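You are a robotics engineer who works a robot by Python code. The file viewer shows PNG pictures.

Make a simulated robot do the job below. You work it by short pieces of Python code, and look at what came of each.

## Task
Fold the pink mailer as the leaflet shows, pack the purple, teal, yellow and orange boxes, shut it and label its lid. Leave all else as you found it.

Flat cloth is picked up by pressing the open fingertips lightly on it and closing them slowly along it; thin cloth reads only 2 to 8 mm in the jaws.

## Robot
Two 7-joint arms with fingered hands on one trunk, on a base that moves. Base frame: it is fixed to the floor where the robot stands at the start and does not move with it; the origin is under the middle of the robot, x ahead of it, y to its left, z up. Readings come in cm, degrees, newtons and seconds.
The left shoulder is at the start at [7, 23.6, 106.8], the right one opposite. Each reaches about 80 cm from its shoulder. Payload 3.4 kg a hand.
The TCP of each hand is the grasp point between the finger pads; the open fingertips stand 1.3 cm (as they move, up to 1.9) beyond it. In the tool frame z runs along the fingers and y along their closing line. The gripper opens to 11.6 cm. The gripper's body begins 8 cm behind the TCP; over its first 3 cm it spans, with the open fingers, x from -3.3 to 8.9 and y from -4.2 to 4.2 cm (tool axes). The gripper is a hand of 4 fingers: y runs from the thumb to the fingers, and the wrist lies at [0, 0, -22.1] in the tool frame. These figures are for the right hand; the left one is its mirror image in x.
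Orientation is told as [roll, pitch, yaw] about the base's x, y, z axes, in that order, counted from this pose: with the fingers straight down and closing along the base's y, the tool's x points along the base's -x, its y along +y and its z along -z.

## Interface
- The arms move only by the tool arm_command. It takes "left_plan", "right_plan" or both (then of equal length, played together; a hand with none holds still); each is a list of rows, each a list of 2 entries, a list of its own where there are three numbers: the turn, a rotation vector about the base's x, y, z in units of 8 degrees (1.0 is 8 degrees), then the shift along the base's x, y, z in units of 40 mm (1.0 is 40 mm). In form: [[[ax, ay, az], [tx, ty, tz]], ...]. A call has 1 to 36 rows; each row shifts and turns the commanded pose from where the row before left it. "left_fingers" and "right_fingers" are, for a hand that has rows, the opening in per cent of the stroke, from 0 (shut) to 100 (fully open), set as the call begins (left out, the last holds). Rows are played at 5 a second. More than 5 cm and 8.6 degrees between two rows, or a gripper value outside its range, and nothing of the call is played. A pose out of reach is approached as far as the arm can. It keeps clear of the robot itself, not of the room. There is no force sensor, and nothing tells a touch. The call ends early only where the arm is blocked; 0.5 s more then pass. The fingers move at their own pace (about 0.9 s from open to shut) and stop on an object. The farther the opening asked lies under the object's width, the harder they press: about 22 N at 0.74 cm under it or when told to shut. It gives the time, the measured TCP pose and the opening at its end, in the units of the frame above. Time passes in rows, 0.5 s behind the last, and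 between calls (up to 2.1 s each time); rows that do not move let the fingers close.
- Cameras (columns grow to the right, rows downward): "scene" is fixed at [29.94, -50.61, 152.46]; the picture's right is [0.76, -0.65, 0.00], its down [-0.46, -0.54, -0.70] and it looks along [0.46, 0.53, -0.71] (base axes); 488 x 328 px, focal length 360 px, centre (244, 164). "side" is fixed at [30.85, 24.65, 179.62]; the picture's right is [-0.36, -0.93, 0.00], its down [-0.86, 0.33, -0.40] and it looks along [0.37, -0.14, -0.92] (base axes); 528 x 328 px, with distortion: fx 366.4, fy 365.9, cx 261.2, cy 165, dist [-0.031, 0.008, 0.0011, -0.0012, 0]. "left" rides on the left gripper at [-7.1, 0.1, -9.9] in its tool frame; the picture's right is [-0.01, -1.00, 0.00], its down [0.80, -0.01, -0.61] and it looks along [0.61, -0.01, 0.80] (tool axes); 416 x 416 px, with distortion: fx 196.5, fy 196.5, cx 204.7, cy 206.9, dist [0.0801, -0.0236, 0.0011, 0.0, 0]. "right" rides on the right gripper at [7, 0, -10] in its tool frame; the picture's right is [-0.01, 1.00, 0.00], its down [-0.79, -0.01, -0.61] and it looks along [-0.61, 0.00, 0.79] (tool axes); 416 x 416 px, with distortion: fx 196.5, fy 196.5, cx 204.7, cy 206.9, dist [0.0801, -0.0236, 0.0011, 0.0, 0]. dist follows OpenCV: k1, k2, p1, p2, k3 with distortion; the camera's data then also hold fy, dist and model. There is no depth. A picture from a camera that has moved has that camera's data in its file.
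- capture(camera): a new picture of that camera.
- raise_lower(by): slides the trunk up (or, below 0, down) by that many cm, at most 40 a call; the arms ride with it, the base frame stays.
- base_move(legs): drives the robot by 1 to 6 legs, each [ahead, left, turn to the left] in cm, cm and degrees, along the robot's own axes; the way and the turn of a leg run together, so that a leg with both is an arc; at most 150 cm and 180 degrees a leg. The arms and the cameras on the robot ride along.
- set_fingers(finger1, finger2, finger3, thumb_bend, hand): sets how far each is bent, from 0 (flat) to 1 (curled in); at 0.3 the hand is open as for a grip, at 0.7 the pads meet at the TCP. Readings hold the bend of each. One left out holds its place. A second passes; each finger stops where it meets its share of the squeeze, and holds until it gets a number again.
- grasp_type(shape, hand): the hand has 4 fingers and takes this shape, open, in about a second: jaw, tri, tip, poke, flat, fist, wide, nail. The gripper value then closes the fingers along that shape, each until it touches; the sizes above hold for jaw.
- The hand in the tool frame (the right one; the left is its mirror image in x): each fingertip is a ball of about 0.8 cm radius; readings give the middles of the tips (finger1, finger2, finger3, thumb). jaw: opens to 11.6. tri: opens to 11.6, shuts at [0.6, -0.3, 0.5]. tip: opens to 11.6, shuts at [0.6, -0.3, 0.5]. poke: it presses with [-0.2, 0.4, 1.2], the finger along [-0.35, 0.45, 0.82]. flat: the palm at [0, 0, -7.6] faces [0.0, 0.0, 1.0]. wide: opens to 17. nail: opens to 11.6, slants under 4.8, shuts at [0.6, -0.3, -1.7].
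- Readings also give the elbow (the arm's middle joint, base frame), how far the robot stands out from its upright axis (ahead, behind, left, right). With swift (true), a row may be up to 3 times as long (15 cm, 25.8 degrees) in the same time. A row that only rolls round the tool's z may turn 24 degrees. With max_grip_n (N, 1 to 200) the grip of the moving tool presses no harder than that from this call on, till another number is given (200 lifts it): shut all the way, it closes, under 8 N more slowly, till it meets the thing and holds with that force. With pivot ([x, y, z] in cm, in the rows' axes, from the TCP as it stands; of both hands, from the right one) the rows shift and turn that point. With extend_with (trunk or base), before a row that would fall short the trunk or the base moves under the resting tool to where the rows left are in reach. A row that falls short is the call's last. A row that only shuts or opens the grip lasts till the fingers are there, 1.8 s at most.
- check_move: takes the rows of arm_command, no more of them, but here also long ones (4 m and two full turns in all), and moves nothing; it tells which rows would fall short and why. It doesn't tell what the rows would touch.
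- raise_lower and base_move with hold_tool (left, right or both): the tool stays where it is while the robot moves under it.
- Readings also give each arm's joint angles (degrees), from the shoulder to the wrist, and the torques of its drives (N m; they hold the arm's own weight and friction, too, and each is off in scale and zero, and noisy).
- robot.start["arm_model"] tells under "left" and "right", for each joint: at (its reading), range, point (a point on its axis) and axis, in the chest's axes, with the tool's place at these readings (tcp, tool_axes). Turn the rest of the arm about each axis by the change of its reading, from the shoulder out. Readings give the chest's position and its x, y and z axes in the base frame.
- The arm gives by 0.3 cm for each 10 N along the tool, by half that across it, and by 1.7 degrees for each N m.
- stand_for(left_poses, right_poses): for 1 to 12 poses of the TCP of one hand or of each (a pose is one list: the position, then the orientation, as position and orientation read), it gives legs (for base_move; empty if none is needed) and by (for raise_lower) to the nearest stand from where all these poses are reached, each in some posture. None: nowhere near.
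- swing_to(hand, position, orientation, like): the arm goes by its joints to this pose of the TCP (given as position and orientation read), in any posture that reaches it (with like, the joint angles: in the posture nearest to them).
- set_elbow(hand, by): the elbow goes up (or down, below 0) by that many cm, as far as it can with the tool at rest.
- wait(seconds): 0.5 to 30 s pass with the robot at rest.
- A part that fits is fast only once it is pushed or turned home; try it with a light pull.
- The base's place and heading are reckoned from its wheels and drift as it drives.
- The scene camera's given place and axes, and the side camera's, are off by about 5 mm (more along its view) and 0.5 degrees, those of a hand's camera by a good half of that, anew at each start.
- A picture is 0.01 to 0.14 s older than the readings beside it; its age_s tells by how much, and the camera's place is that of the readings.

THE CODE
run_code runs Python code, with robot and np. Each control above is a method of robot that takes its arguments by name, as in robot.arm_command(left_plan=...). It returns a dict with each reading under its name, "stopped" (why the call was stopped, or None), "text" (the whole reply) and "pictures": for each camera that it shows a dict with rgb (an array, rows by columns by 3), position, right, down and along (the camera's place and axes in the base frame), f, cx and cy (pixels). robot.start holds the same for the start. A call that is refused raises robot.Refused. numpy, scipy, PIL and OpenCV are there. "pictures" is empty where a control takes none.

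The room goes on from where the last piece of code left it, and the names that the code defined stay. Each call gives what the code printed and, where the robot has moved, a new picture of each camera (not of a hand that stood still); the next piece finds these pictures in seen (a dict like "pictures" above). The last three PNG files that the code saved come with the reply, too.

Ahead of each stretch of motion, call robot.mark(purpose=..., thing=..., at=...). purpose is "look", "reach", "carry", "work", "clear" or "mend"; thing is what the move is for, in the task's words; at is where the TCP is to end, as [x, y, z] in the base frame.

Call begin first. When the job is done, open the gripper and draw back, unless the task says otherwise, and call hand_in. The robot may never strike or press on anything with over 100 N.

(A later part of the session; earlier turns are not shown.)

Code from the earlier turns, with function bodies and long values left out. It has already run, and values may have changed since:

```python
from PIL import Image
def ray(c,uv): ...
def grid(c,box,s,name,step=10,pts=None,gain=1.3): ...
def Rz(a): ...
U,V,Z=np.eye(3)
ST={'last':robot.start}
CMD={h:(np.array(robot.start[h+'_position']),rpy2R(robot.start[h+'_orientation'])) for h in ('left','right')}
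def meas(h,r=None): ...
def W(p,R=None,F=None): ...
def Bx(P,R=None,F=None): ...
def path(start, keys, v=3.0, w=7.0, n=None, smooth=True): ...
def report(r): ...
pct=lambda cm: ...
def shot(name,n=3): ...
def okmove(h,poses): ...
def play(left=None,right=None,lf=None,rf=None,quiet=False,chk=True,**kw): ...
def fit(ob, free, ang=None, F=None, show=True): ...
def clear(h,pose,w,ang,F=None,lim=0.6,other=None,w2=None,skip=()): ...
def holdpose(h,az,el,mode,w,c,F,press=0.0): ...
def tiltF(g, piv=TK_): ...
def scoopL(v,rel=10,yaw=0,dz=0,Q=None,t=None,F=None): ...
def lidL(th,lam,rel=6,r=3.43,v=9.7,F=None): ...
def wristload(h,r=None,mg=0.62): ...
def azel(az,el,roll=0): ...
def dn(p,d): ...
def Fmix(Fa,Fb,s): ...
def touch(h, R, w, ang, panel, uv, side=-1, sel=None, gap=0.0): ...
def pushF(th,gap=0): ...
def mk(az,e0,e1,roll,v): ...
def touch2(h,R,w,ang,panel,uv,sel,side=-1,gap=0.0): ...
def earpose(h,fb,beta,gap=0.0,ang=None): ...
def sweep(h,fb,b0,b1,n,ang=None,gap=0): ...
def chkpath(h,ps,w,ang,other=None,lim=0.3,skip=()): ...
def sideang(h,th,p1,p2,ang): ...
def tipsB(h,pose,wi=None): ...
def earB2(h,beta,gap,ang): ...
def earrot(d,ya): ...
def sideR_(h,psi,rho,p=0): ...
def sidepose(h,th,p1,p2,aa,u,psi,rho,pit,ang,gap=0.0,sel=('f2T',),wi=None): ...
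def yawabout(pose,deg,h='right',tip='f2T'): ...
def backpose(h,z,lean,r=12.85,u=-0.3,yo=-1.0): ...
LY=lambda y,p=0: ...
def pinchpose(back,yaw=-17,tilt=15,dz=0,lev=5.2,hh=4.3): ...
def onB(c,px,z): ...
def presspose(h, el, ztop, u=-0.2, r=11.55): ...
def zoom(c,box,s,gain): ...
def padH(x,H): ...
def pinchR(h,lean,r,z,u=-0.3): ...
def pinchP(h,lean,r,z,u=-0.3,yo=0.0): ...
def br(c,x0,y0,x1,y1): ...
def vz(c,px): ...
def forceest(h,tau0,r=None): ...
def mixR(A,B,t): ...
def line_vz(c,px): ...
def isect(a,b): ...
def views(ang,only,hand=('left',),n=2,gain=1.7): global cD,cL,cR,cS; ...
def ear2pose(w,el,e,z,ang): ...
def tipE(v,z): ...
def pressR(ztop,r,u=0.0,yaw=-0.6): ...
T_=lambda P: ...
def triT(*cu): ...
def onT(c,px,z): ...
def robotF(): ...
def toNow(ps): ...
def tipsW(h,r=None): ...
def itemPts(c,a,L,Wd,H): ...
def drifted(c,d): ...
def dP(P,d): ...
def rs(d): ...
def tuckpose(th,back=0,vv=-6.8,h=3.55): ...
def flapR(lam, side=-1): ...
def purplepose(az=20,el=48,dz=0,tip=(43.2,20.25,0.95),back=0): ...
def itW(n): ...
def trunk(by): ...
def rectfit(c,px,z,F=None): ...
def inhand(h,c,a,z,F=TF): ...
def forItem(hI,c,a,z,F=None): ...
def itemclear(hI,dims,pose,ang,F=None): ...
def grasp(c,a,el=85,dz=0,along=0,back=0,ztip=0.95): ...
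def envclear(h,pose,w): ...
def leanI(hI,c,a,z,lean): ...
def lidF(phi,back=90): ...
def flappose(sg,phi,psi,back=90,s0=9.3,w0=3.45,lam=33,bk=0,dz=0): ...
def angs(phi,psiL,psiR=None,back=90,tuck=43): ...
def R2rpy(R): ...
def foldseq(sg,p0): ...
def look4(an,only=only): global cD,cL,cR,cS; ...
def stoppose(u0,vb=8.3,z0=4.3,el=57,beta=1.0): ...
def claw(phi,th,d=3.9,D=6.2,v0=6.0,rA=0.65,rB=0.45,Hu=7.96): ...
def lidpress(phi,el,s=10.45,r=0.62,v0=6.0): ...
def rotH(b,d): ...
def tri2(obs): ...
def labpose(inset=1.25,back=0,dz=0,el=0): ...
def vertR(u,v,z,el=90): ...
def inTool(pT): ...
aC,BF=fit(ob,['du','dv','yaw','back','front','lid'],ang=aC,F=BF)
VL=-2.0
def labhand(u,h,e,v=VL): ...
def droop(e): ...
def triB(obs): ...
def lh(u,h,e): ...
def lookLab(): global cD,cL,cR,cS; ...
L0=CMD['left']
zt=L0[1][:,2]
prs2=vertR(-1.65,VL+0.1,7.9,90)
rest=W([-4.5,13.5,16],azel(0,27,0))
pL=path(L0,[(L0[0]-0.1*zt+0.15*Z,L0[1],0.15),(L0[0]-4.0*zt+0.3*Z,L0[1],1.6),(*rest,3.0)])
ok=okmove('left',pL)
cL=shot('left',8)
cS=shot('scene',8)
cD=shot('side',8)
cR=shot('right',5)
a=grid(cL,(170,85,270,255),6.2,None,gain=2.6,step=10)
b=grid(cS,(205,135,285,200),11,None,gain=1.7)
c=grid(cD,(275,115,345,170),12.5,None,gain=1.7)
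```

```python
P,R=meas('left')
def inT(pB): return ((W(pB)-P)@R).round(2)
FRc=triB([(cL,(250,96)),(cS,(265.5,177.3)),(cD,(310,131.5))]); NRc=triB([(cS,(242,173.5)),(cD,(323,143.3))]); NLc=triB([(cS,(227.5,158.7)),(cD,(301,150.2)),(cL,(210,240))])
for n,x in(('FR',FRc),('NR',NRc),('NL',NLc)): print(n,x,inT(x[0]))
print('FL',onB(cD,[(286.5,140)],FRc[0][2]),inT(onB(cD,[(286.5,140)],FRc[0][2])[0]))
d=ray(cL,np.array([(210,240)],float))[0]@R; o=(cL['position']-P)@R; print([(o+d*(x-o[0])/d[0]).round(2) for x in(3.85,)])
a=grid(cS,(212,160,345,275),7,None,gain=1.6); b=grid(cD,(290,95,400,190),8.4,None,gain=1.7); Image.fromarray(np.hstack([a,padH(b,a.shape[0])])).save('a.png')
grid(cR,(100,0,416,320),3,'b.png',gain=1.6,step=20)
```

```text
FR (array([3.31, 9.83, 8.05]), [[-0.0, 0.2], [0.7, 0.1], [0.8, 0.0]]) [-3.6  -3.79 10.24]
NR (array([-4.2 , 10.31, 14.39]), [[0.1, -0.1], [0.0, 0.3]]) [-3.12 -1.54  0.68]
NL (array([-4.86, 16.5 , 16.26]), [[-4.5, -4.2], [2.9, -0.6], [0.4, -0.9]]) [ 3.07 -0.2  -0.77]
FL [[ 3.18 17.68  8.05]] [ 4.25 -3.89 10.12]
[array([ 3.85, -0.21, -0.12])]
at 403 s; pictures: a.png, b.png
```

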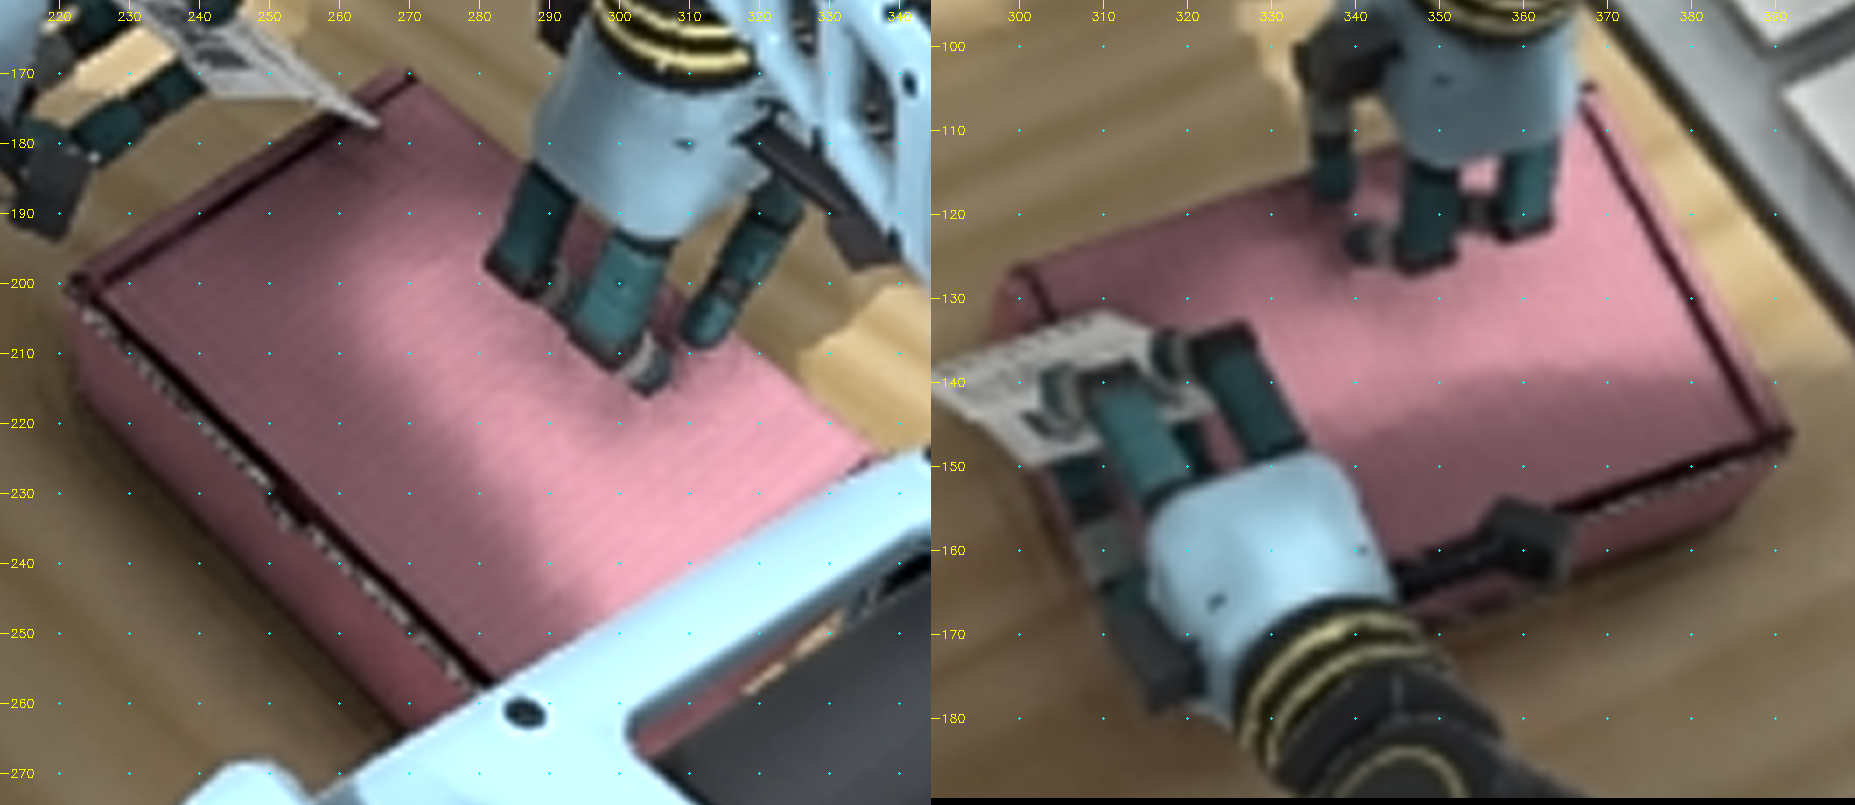

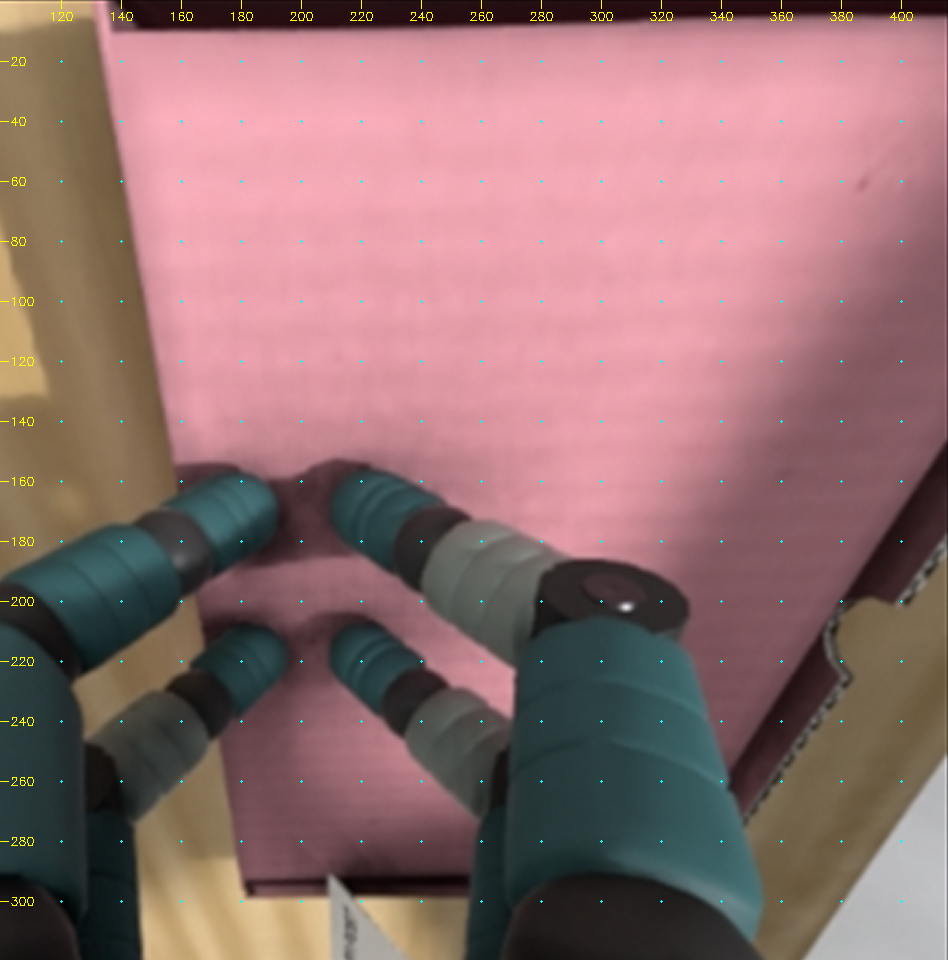

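```python
ob=[(cR,'lid',(14.62,-10.76),(135.5,10.6)),(cR,'lid',(14.62,10.76),(183,292.8)),(cR,'lid',((14.62,-10.76),(29.71,-10.76)),[(300,7),(400,5)]),(cR,'lid',((29.71,-10),(29.71,10)),[(414,148),(345,255)]),(cR,'back',((14.62,-11),(14.62,11)),[(139,50),(157,145),(178,270)]),
(cD,'lid',(29.71,-10.76),(388,146)),(cD,'lid',(14.62,10.76),(301.8,126.5)),(cS,'lid',(29.71,10.76),(226,202)),(cS,'lid',(14.62,10.76),(270.7,171)),(cS,'lid',((29.71,-10),(29.71,10)),[(280,254)])]
BFold=BF
aC2,BF=fit(ob,['du','dv','yaw'],ang=dict(aC,back=89.5,lid=90.5),F=BF); print(BF)
print('lid corners seen by R',onB(cR,[(135.5,10.6),(183,292.8),(414,148),(345,255)],7.05).round(2))
report(ST['last'])
```

```text
{'du': (-1.34, 0.05), 'dv': (0.27, 0.04), 'yaw': (0.2, 0.27)} res [-1.3  0.5 -1.9  0.1 -0.1  0.5  3.1  2.3  1.4  0.4 -0.4  1.2 -0.1  0.8 -0.3 -0.  -0.3  0.8  1.  -0. ]
{'o': array([ 70.58, -17.65,  76.07]), 'a': np.float64(-0.4112139805443382)}
lid corners seen by R [[  7.67 -10.76   7.05]
 [  7.52  10.53   7.05]
 [ -6.79  -4.87   7.05]
 [ -6.82   4.45   7.05]]
t 402.9 stopped None
left box [-2.71 13.16 16.08] z [ 0.89 -0.   -0.45] y [ 0.45 -0.01  0.89] err [ 0.4  -0.08  0.08] 0.3 open 1.51 q [ -22.   25.  -32.  137.  144.   57. -131.] elb [-46.  33.  22.] tau [2.29, 0.24, -0.25, 6.3, -0.54, -0.72, 0.16]
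right box [ 5.34 -2.18  8.47] z [ 0.01 -0.   -1.  ] y [-1.    0.   -0.01] err [0.1  0.01 0.52] 0.4 open 1.01 q [  76.   10.  -99.   70.   80.  -75. -118.] elb [-11. -26.  39.] tau [10.57, -0.68, 2.25, 0.38, 0.38, -0.22, 0.05]
at 403 s; pictures: none, as the robot has not moved
```

```python
aC=dict(aC2,lid=92.3)
RL=azel(-0.7,27,0); farT=np.array([0.3,-3.85,10.2])
def byFar(u,z,v=VL): return W(np.array([u,v,z])-RL@farT,RL)
FARU=5.85
preP=byFar(FARU,8.2); print(Bx(preP[0]))
hov3=vertR(5.6,VL-1.0,17.0,94)
R0=CMD['right']; pR=path(R0,[(R0[0]+2.2*Z,R0[1],1.3),(*hov3,2.2)]); 
L0=CMD['left']
pL=[L0]*2+path(L0,[(L0[0]+0.5*Z+W([0.2,-1.0,0],F=dict(o=np.zeros(3),a=BF['a'])),L0[1],0.6),(*byFar(FARU,8.7,v=1.0),1.8),(*preP,1.0)]); ok=okmove('left',pL); print(len(pL),len(pR),ok,okmove('right',pR))
for i,p in enumerate(pL):
    c=clear('left',p,1.5,aC,lim=0.8,other=(pR[min(i,len(pR)-1)],1.0))
    if c: print(i,c)
if ok=='ok':
    robot.mark(purpose='mend',thing='label',at=[float(x) for x in preP[0].round(1)])
    r=play(left=pL,right=pR)
    UL=0.1; lookLab()
```

```text
[-1.49 -2.21 16.26]
14 5 ok ok
9 {'hand': ('f1d', 'f2p', 1.8)}
10 {'hand': ('f1d', 'f2p', 1.6)}
11 {'hand': ('f1d', 'f2p', 1.9)}
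12 {'hand': ('f2d', 'f2p', 2.0)}
13 {'hand': ('f2d', 'f2p', 1.9)}
t 407.1 stopped None
left box [-1.36 -2.2  16.22] z [ 0.89 -0.01 -0.46] y [ 0.46 -0.01  0.89] err [ 0.13  0.01 -0.04] 0.3 open 1.52 q [ -10.    0.  -51.  116.  126.   65. -131.] elb [-41.  20.  19.] tau [3.12, -6.72, -1.75, 6.21, -0.44, -0.81, 0.16]
right box [ 5.73 -3.03 17.13] z [-0.07  0.   -1.  ] y [-1.    0.    0.07] err [ 0.13 -0.03  0.13] 0.3 open 1.12 q [  84.   12.  -94.   72.   89.  -85. -120.] elb [-11. -28.  43.] tau [20.22, -0.63, 8.33, 0.65, 0.06, -0.01, 0.01]
at 407 s; pictures: scene, right, left, side, a.png, b.png
```

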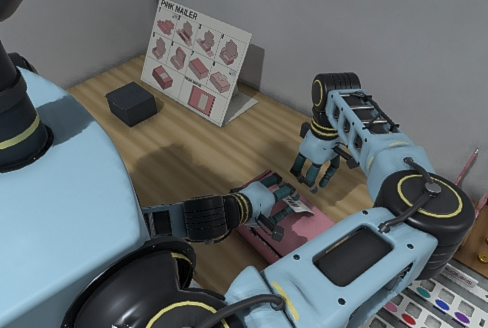

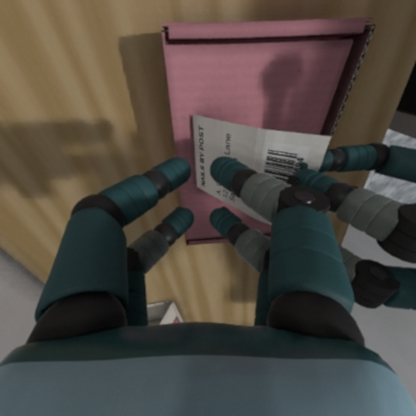

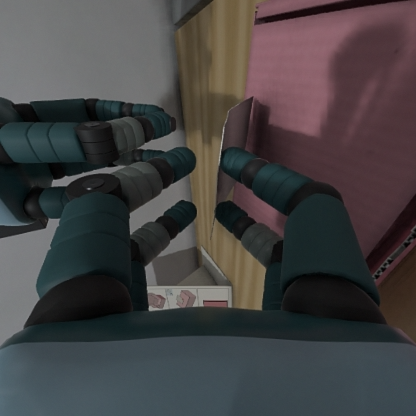

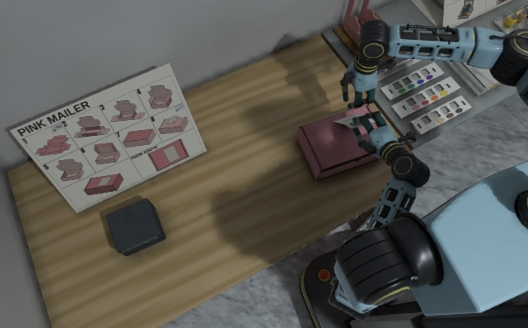

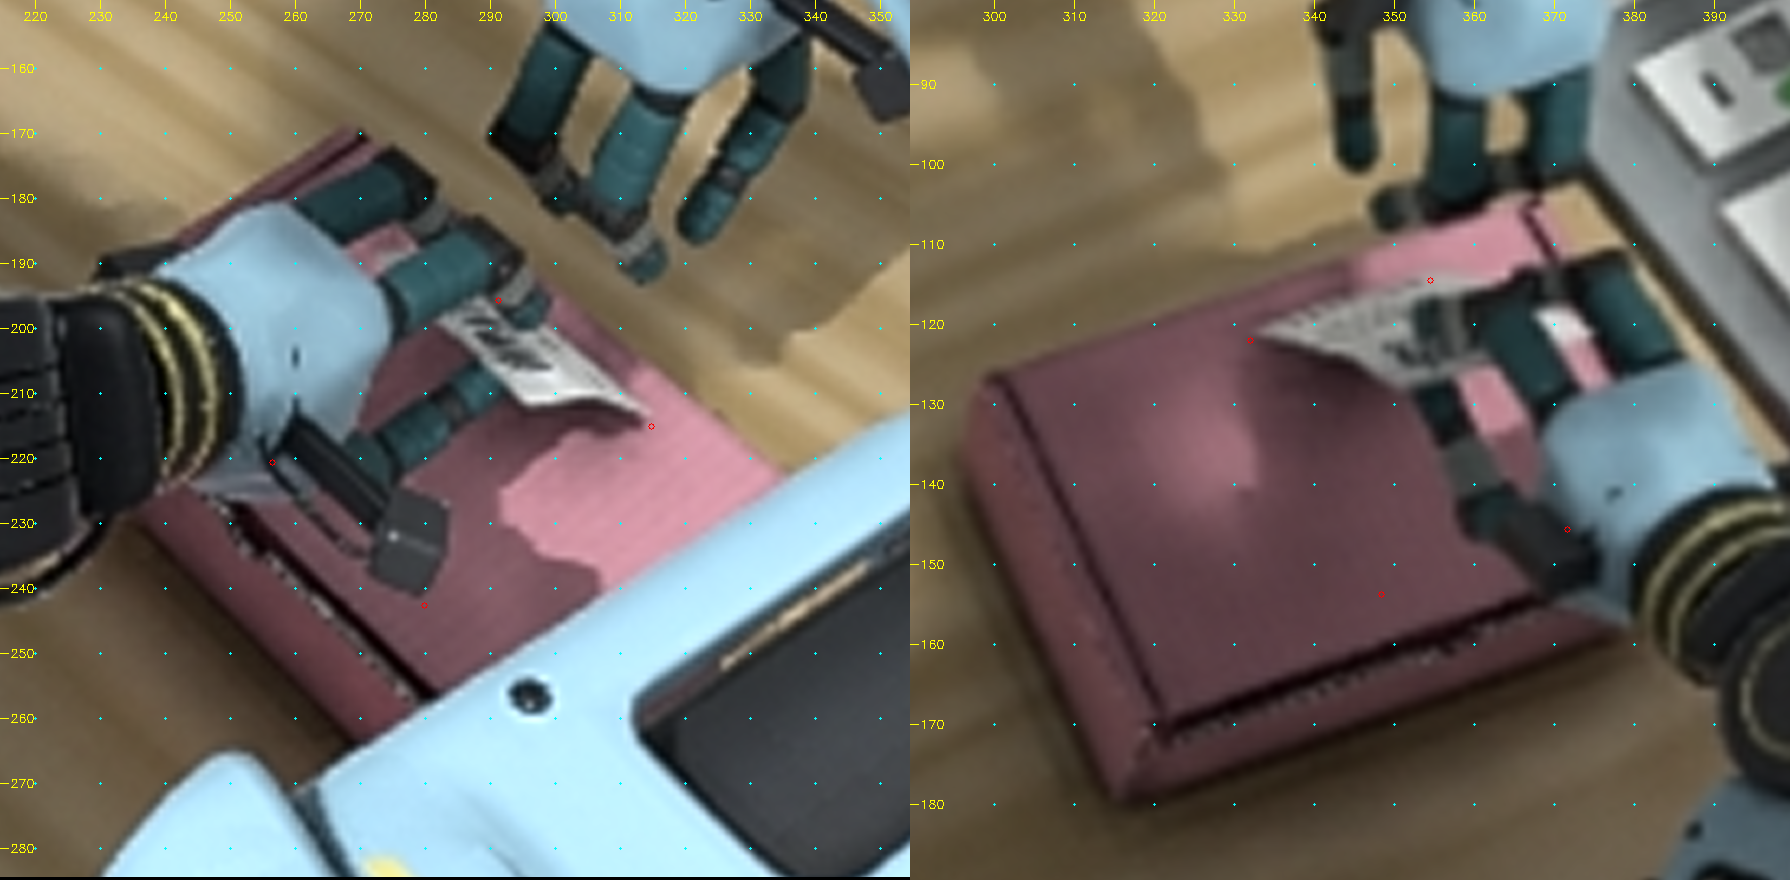

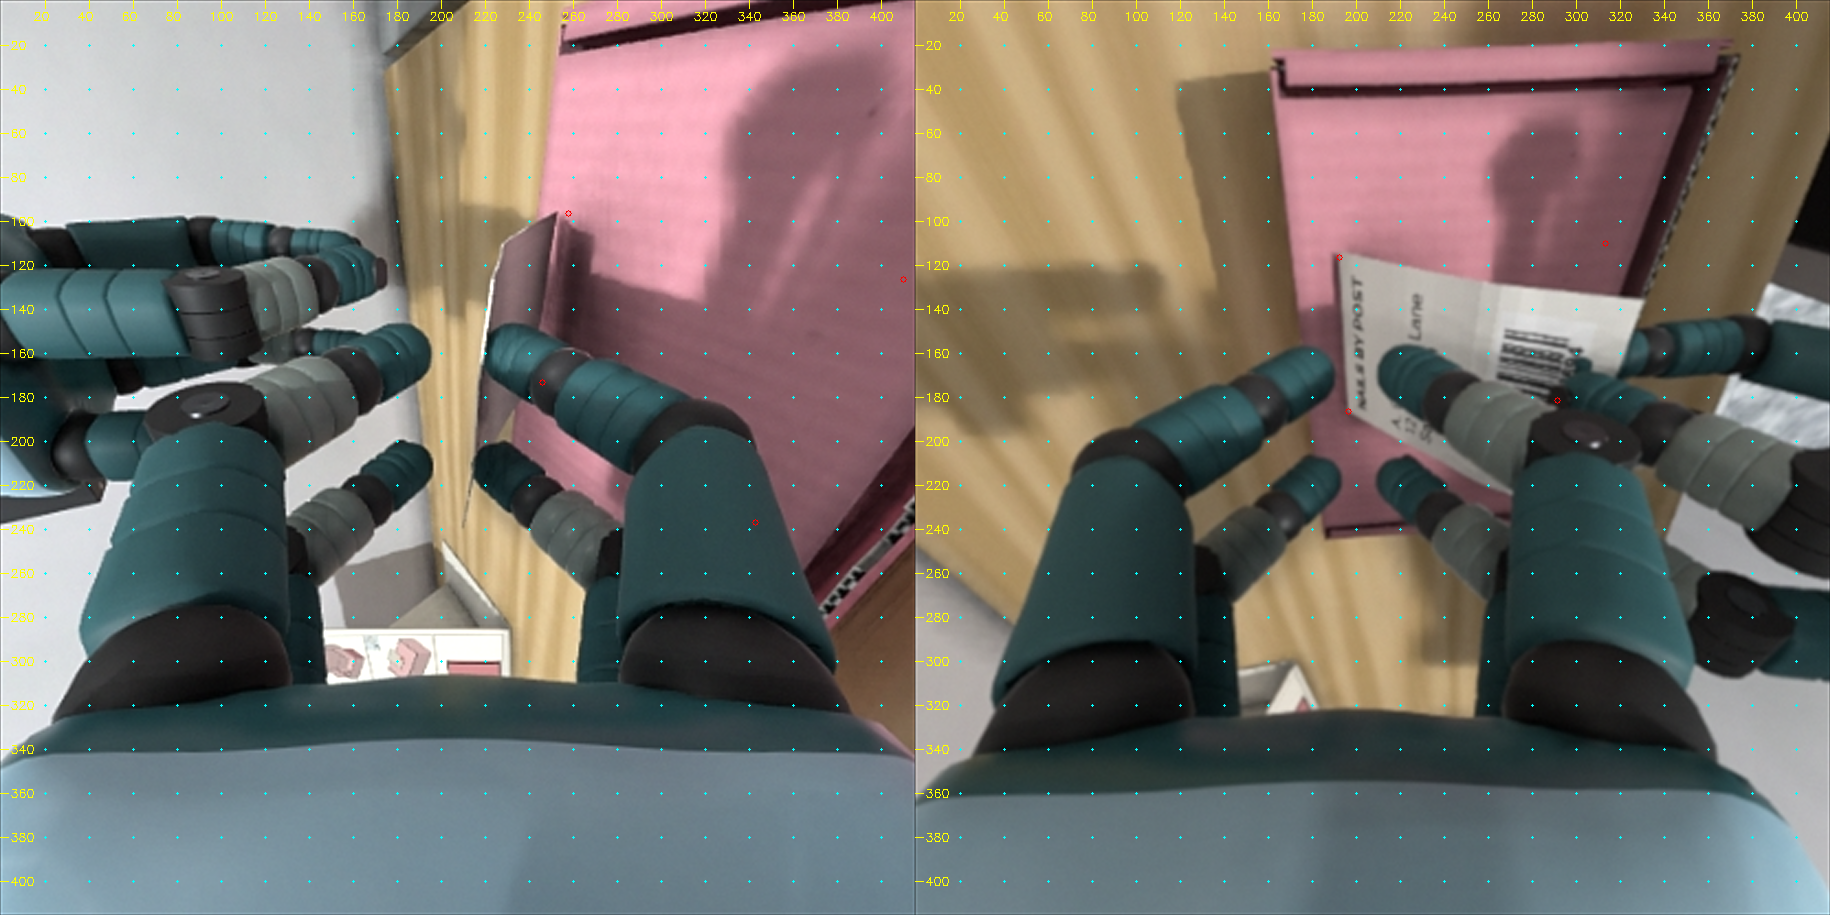

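```python
FRc=triB([(cR,(192.5,114.5)),(cL,(252.5,96)),(cS,(313.3,213.5))]); FLc=triB([(cR,(196.5,187)),(cD,(333.5,121))]); print(FRc,FLc)
print('lid corners seen by R',onB(cR,[(167,43.5),(189,239.5)],7.0).round(2))
L0=CMD['left']; b0=Bx(*L0); e=Bx(meas('left')[0])-b0[0]
dU=float(np.clip(FARU-(FRc[0][0]+FLc[0][0])/2,-0.5,0.5)); dV=float(np.clip(VL-(FRc[0][1]+FLc[0][1])/2,-0.4,0.4)); gap=float(np.clip(FRc[0][2]-7.0,0.3,1.2)); print(dU,dV,gap)
ctT=np.array([0,-0.7,0.45]); ct0=b0[0]+b0[1]@ctT; print('contact',ct0)
def byCt(u,z): return W(np.array([u,ct0[1]+dV,z])-b0[1]@ctT,b0[1])
ch=np.hypot(FARU-(ct0[0]+dU),ct0[2]-gap-7.0); print('chord',ch)
kL=[byCt(ct0[0]+dU,ct0[2]-0.3*gap),byCt(ct0[0]+dU-0.05,ct0[2]-gap-0.05)]
for h,c in((6.3,ch+0.08),(5.3,ch+0.15),(4.3,ch+0.2),(3.3,ch+0.15)): kL.append(byCt(FARU-np.sqrt(c*c-h*h),7.0+h))
print([Bx(p[0]).round(2).tolist() for p in kL])
prs=vertR(3.95,VL,7.9,90)
kR=[CMD['right']]*2+path(CMD['right'],[vertR(4.6,VL,12.0,91)],n=4)+[vertR(4.1,VL,10.2,90),vertR(3.95,VL,8.9,90),prs]
for i,p in enumerate(kR): print(clear('left',kL[min(i,5)],1.5,aC,lim=0.8,other=(p,1.0)))
```

```text
(array([ 5.9 , -5.99,  7.66]), [[0.2, 1.6], [0.3, -0.8], [2.4, 0.6]]) (array([5.89, 1.51, 7.63]), [[0.0, 0.0], [-0.2, -0.2]])
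lid corners seen by R [[  7.55 -10.88   7.  ]
 [  7.36  10.76   7.  ]]
-0.04499999999999993 0.2400000000000002 0.6600000000000001
contact [-1.41 -2.21 15.43]
chord 10.667198685549952
[[-1.54, -1.97, 16.06], [-1.59, -1.97, 15.55], [-2.94, -1.97, 14.13], [-3.66, -1.97, 13.13], [-4.21, -1.97, 12.13], [-4.53, -1.97, 11.13]]
{'hand': ('f2d', 'f2p', 2.1)}
{}
{}
{}
{}
{}
{'hand': ('f2T', 'f2p', 1.9)}
{'hand': ('f2n', 'f2p', 1.2)}
{'hand': ('f2n', 'f2p', 1.0)}
at 407 s; pictures: none, as the robot has not moved
```

```python
import inspect
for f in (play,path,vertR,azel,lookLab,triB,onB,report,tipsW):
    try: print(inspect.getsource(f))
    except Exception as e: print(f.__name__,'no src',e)
print(len(kL),len(kR))
for p in kL: print(np.round(Bx(p)[0],2) if isinstance(Bx(p),tuple) else p)
```

```text
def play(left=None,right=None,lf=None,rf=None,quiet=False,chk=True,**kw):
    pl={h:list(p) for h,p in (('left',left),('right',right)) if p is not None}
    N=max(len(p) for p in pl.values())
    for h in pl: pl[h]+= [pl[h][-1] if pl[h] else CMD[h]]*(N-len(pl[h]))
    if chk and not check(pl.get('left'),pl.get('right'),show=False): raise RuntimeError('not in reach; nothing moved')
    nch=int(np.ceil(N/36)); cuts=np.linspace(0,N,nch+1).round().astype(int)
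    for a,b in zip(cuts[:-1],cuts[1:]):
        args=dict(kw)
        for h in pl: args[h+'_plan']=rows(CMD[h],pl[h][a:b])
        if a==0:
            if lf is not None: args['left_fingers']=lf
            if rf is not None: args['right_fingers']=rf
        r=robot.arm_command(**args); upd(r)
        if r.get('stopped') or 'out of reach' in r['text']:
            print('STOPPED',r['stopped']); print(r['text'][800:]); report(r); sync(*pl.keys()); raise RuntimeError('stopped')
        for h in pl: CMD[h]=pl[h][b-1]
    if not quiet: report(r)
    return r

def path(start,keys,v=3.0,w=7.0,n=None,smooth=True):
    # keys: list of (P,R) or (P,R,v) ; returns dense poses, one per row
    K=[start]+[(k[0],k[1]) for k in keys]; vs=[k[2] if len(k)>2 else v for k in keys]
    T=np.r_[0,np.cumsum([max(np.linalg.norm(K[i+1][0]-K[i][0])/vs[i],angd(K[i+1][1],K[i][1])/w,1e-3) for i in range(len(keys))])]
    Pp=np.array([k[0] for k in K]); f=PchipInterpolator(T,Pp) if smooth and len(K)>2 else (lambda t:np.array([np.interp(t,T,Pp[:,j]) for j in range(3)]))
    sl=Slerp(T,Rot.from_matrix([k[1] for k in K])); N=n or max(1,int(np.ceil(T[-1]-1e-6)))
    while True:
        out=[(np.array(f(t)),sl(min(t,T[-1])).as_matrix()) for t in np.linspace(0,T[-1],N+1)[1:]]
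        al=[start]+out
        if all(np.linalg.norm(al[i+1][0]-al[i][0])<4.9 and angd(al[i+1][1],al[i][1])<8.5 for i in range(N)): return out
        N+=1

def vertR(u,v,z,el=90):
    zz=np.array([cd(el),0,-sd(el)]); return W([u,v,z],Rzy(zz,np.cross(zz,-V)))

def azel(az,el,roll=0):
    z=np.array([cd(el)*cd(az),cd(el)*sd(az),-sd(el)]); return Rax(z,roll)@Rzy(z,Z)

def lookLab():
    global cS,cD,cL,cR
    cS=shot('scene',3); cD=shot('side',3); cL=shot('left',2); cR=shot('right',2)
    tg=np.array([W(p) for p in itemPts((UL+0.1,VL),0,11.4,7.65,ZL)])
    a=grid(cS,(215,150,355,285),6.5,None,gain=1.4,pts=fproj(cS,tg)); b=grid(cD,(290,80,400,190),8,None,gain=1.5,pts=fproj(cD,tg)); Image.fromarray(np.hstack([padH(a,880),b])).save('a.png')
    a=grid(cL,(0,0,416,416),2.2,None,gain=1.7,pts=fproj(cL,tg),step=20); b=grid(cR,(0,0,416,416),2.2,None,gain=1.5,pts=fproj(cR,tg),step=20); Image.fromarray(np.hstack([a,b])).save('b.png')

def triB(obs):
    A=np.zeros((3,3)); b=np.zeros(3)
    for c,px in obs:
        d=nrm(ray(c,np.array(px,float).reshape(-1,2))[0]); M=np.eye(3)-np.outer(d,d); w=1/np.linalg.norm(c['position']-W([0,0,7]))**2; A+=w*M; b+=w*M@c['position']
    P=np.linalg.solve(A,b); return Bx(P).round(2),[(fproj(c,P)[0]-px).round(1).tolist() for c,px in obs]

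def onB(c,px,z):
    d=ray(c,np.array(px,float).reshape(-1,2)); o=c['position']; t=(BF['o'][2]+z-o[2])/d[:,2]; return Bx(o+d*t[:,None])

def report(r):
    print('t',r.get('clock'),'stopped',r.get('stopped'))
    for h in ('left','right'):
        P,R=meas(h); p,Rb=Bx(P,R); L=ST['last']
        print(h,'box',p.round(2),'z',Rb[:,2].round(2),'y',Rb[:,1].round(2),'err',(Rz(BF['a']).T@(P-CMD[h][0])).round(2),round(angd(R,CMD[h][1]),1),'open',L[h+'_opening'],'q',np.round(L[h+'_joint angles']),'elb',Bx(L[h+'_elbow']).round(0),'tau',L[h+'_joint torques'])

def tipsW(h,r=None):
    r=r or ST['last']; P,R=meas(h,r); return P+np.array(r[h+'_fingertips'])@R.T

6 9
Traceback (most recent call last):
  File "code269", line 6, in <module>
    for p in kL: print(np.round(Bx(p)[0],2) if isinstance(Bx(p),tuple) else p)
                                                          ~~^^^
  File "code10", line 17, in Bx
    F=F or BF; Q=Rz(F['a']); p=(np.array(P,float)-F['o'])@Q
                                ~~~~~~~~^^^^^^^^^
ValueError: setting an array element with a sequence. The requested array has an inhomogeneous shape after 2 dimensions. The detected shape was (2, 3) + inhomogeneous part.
at 407 s; pictures: none, as the robot has not moved
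```

```python
report(ST['last'])
for p in kL:
    a,R=Bx(*p); print('L',a.round(2),R[:,2].round(2),R[:,1].round(2))
for p in kR:
    a,R=Bx(*p); print('R',a.round(2),R[:,2].round(2),R[:,1].round(2))
print(np.array([Bx(t) for t in tipsW('left')]).round(2))
print(np.array([Bx(t) for t in tipsW('right')]).round(2))
lookLab()
```

```text
t 407.1 stopped None
left box [-1.36 -2.2  16.22] z [ 0.89 -0.01 -0.46] y [ 0.46 -0.01  0.89] err [ 0.13  0.01 -0.04] 0.3 open 1.52 q [ -10.    0.  -51.  116.  126.   65. -131.] elb [-41.  20.  19.] tau [3.12, -6.72, -1.75, 6.21, -0.44, -0.81, 0.16]
right box [ 5.73 -3.03 17.13] z [-0.07  0.   -1.  ] y [-1.    0.    0.07] err [ 0.13 -0.03  0.13] 0.3 open 1.12 q [  84.   12.  -94.   72.   89.  -85. -120.] elb [-11. -28.  43.] tau [20.22, -0.63, 8.33, 0.65, 0.06, -0.01, 0.01]
L [-1.54 -1.97 16.06] [ 0.89 -0.01 -0.45] [ 0.45 -0.01  0.89]
L [-1.59 -1.97 15.55] [ 0.89 -0.01 -0.45] [ 0.45 -0.01  0.89]
L [-2.94 -1.97 14.13] [ 0.89 -0.01 -0.45] [ 0.45 -0.01  0.89]
L [-3.66 -1.97 13.13] [ 0.89 -0.01 -0.45] [ 0.45 -0.01  0.89]
L [-4.21 -1.97 12.13] [ 0.89 -0.01 -0.45] [ 0.45 -0.01  0.89]
L [-4.53 -1.97 11.13] [ 0.89 -0.01 -0.45] [ 0.45 -0.01  0.89]
R [ 5.6 -3.  17. ] [-0.07  0.   -1.  ] [-1.    0.    0.07]
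R [ 5.6 -3.  17. ] [-0.07  0.   -1.  ] [-1.    0.    0.07]
R [ 5.35 -2.75 15.75] [-0.06  0.   -1.  ] [-1.    0.    0.06]
R [ 5.1 -2.5 14.5] [-0.04  0.   -1.  ] [-1.    0.    0.04]
R [ 4.85 -2.25 13.25] [-0.03  0.   -1.  ] [-1.    0.    0.03]
R [ 4.6 -2.  12. ] [-0.02  0.   -1.  ] [-1.    0.    0.02]
R [ 4.1 -2.  10.2] [ 0.  0. -1.] [-1.  0. -0.]
R [ 3.95 -2.    8.9 ] [ 0.  0. -1.] [-1.  0. -0.]
R [ 3.95 -2.    7.9 ] [ 0.  0. -1.] [-1.  0. -0.]
[[-0.45 -4.1  17.2 ]
 [-0.46 -0.22 17.13]
 [-1.64 -0.28 14.78]
 [-1.66 -4.09 14.56]]
[[ 4.4  -4.93 16.69]
 [ 4.39 -1.19 16.8 ]
 [ 6.96 -1.18 16.5 ]
 [ 7.05 -4.92 16.65]]
at 407 s; pictures: a.png, b.png
```

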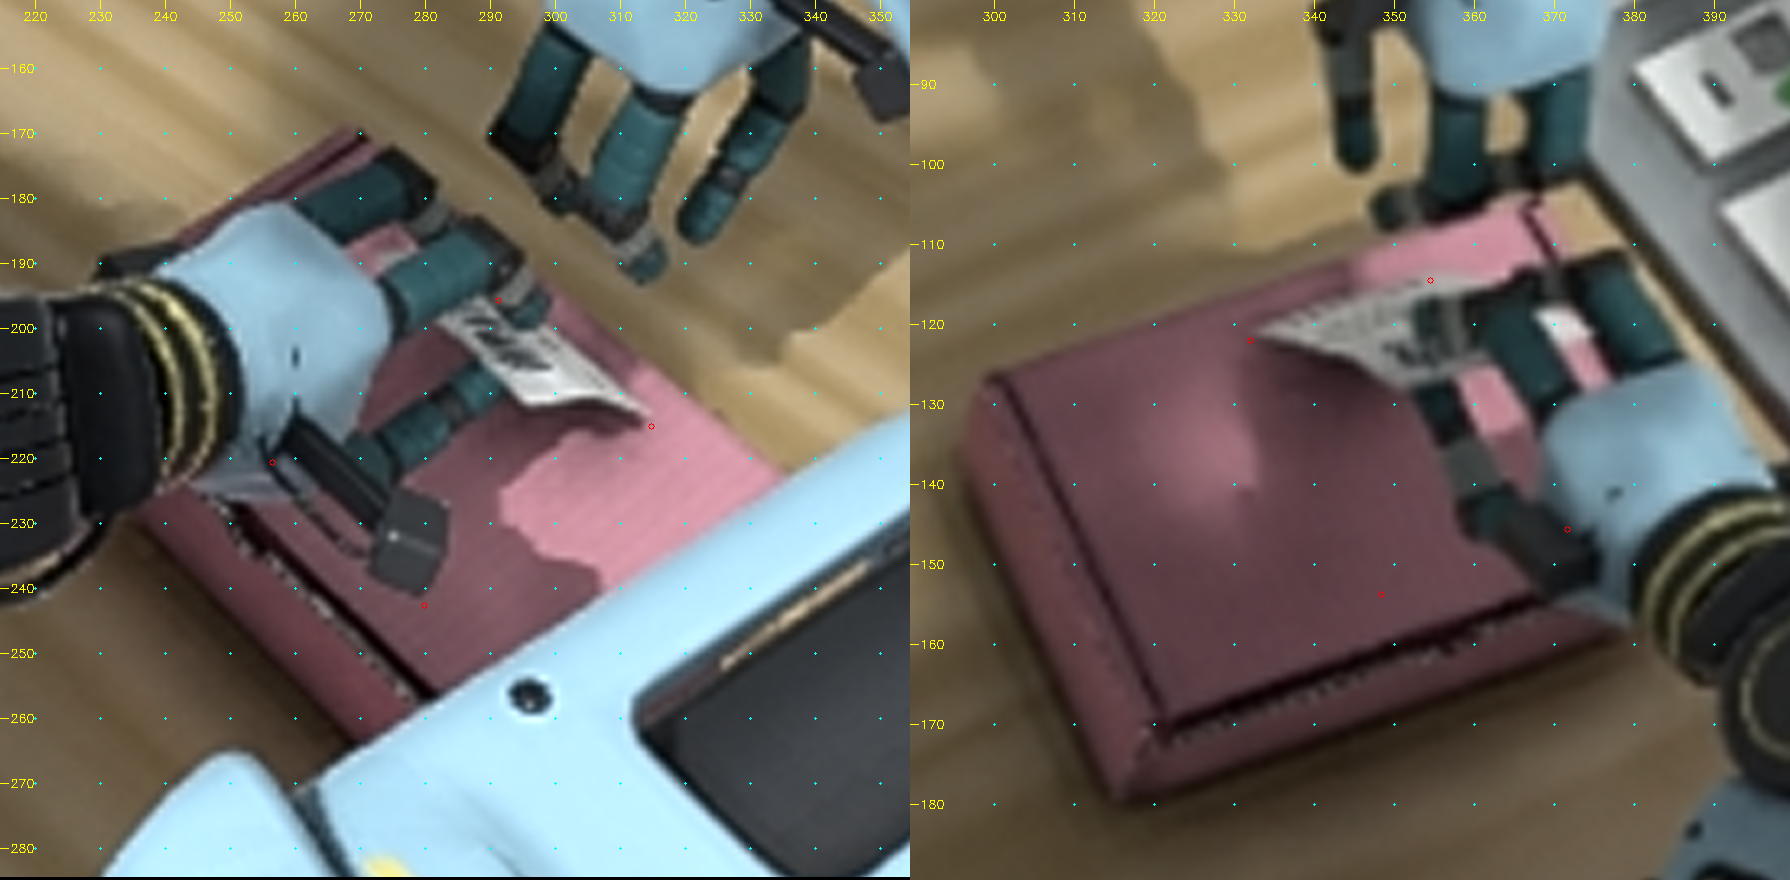

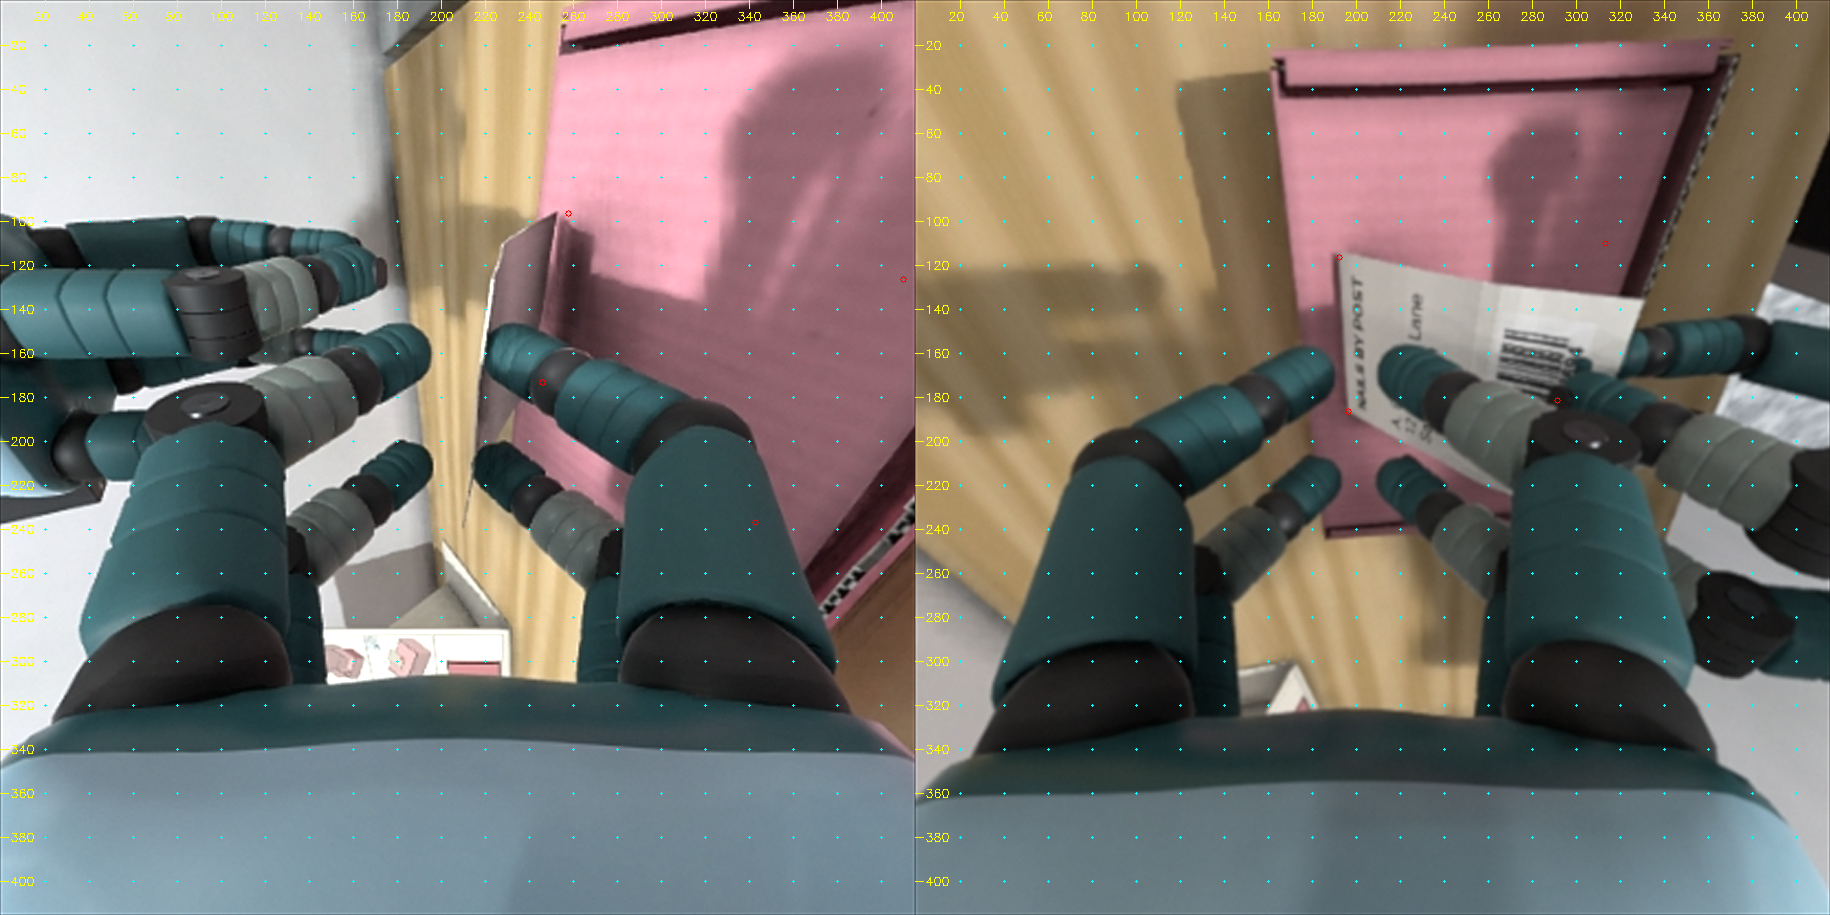

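```python
sh=[0,0,0.08,0.18,0.27,0.35]
kL2=[(p[0]+Rz(BF['a'])@np.array([s,0,0]),p[1]) for p,s in zip(kL,sh)]
robot.mark(purpose='mend',thing='label',at=[float(x) for x in kL2[-1][0].round(1)])
r=play(left=kL2,right=kR)
print(np.array([Bx(t) for t in tipsW('left')]).round(2))
print(np.array([Bx(t) for t in tipsW('right')]).round(2))
lookLab()
```

```text
t 409.3 stopped None
left box [-4.26 -2.   11.09] z [ 0.89 -0.01 -0.45] y [ 0.45 -0.01  0.89] err [-0.07 -0.03 -0.04] 0.3 open 1.51 q [ -14.    4.  -53.  112.  120.   61. -120.] elb [-43.  22.  19.] tau [2.43, -7.09, -2.35, 5.67, -0.5, -0.79, 0.13]
right box [ 4.04 -1.97  8.43] z [ 0.  0. -1.] y [-1.  0. -0.] err [0.09 0.03 0.53] 0.3 open 1.16 q [  77.   11. -100.   73.   81.  -74. -115.] elb [-11. -28.  39.] tau [11.23, -0.74, 3.51, 1.13, 0.36, -0.04, 0.0]
[[-3.35 -3.91 12.07]
 [-3.35 -0.02 12.01]
 [-4.57 -0.07  9.52]
 [-4.55 -3.89  9.42]]
[[ 2.75 -3.87  7.89]
 [ 2.73 -0.13  8.01]
 [ 5.36 -0.09  8.09]
 [ 5.39 -3.86  8.04]]
at 409 s; pictures: scene, right, left, side, a.png, b.png
```

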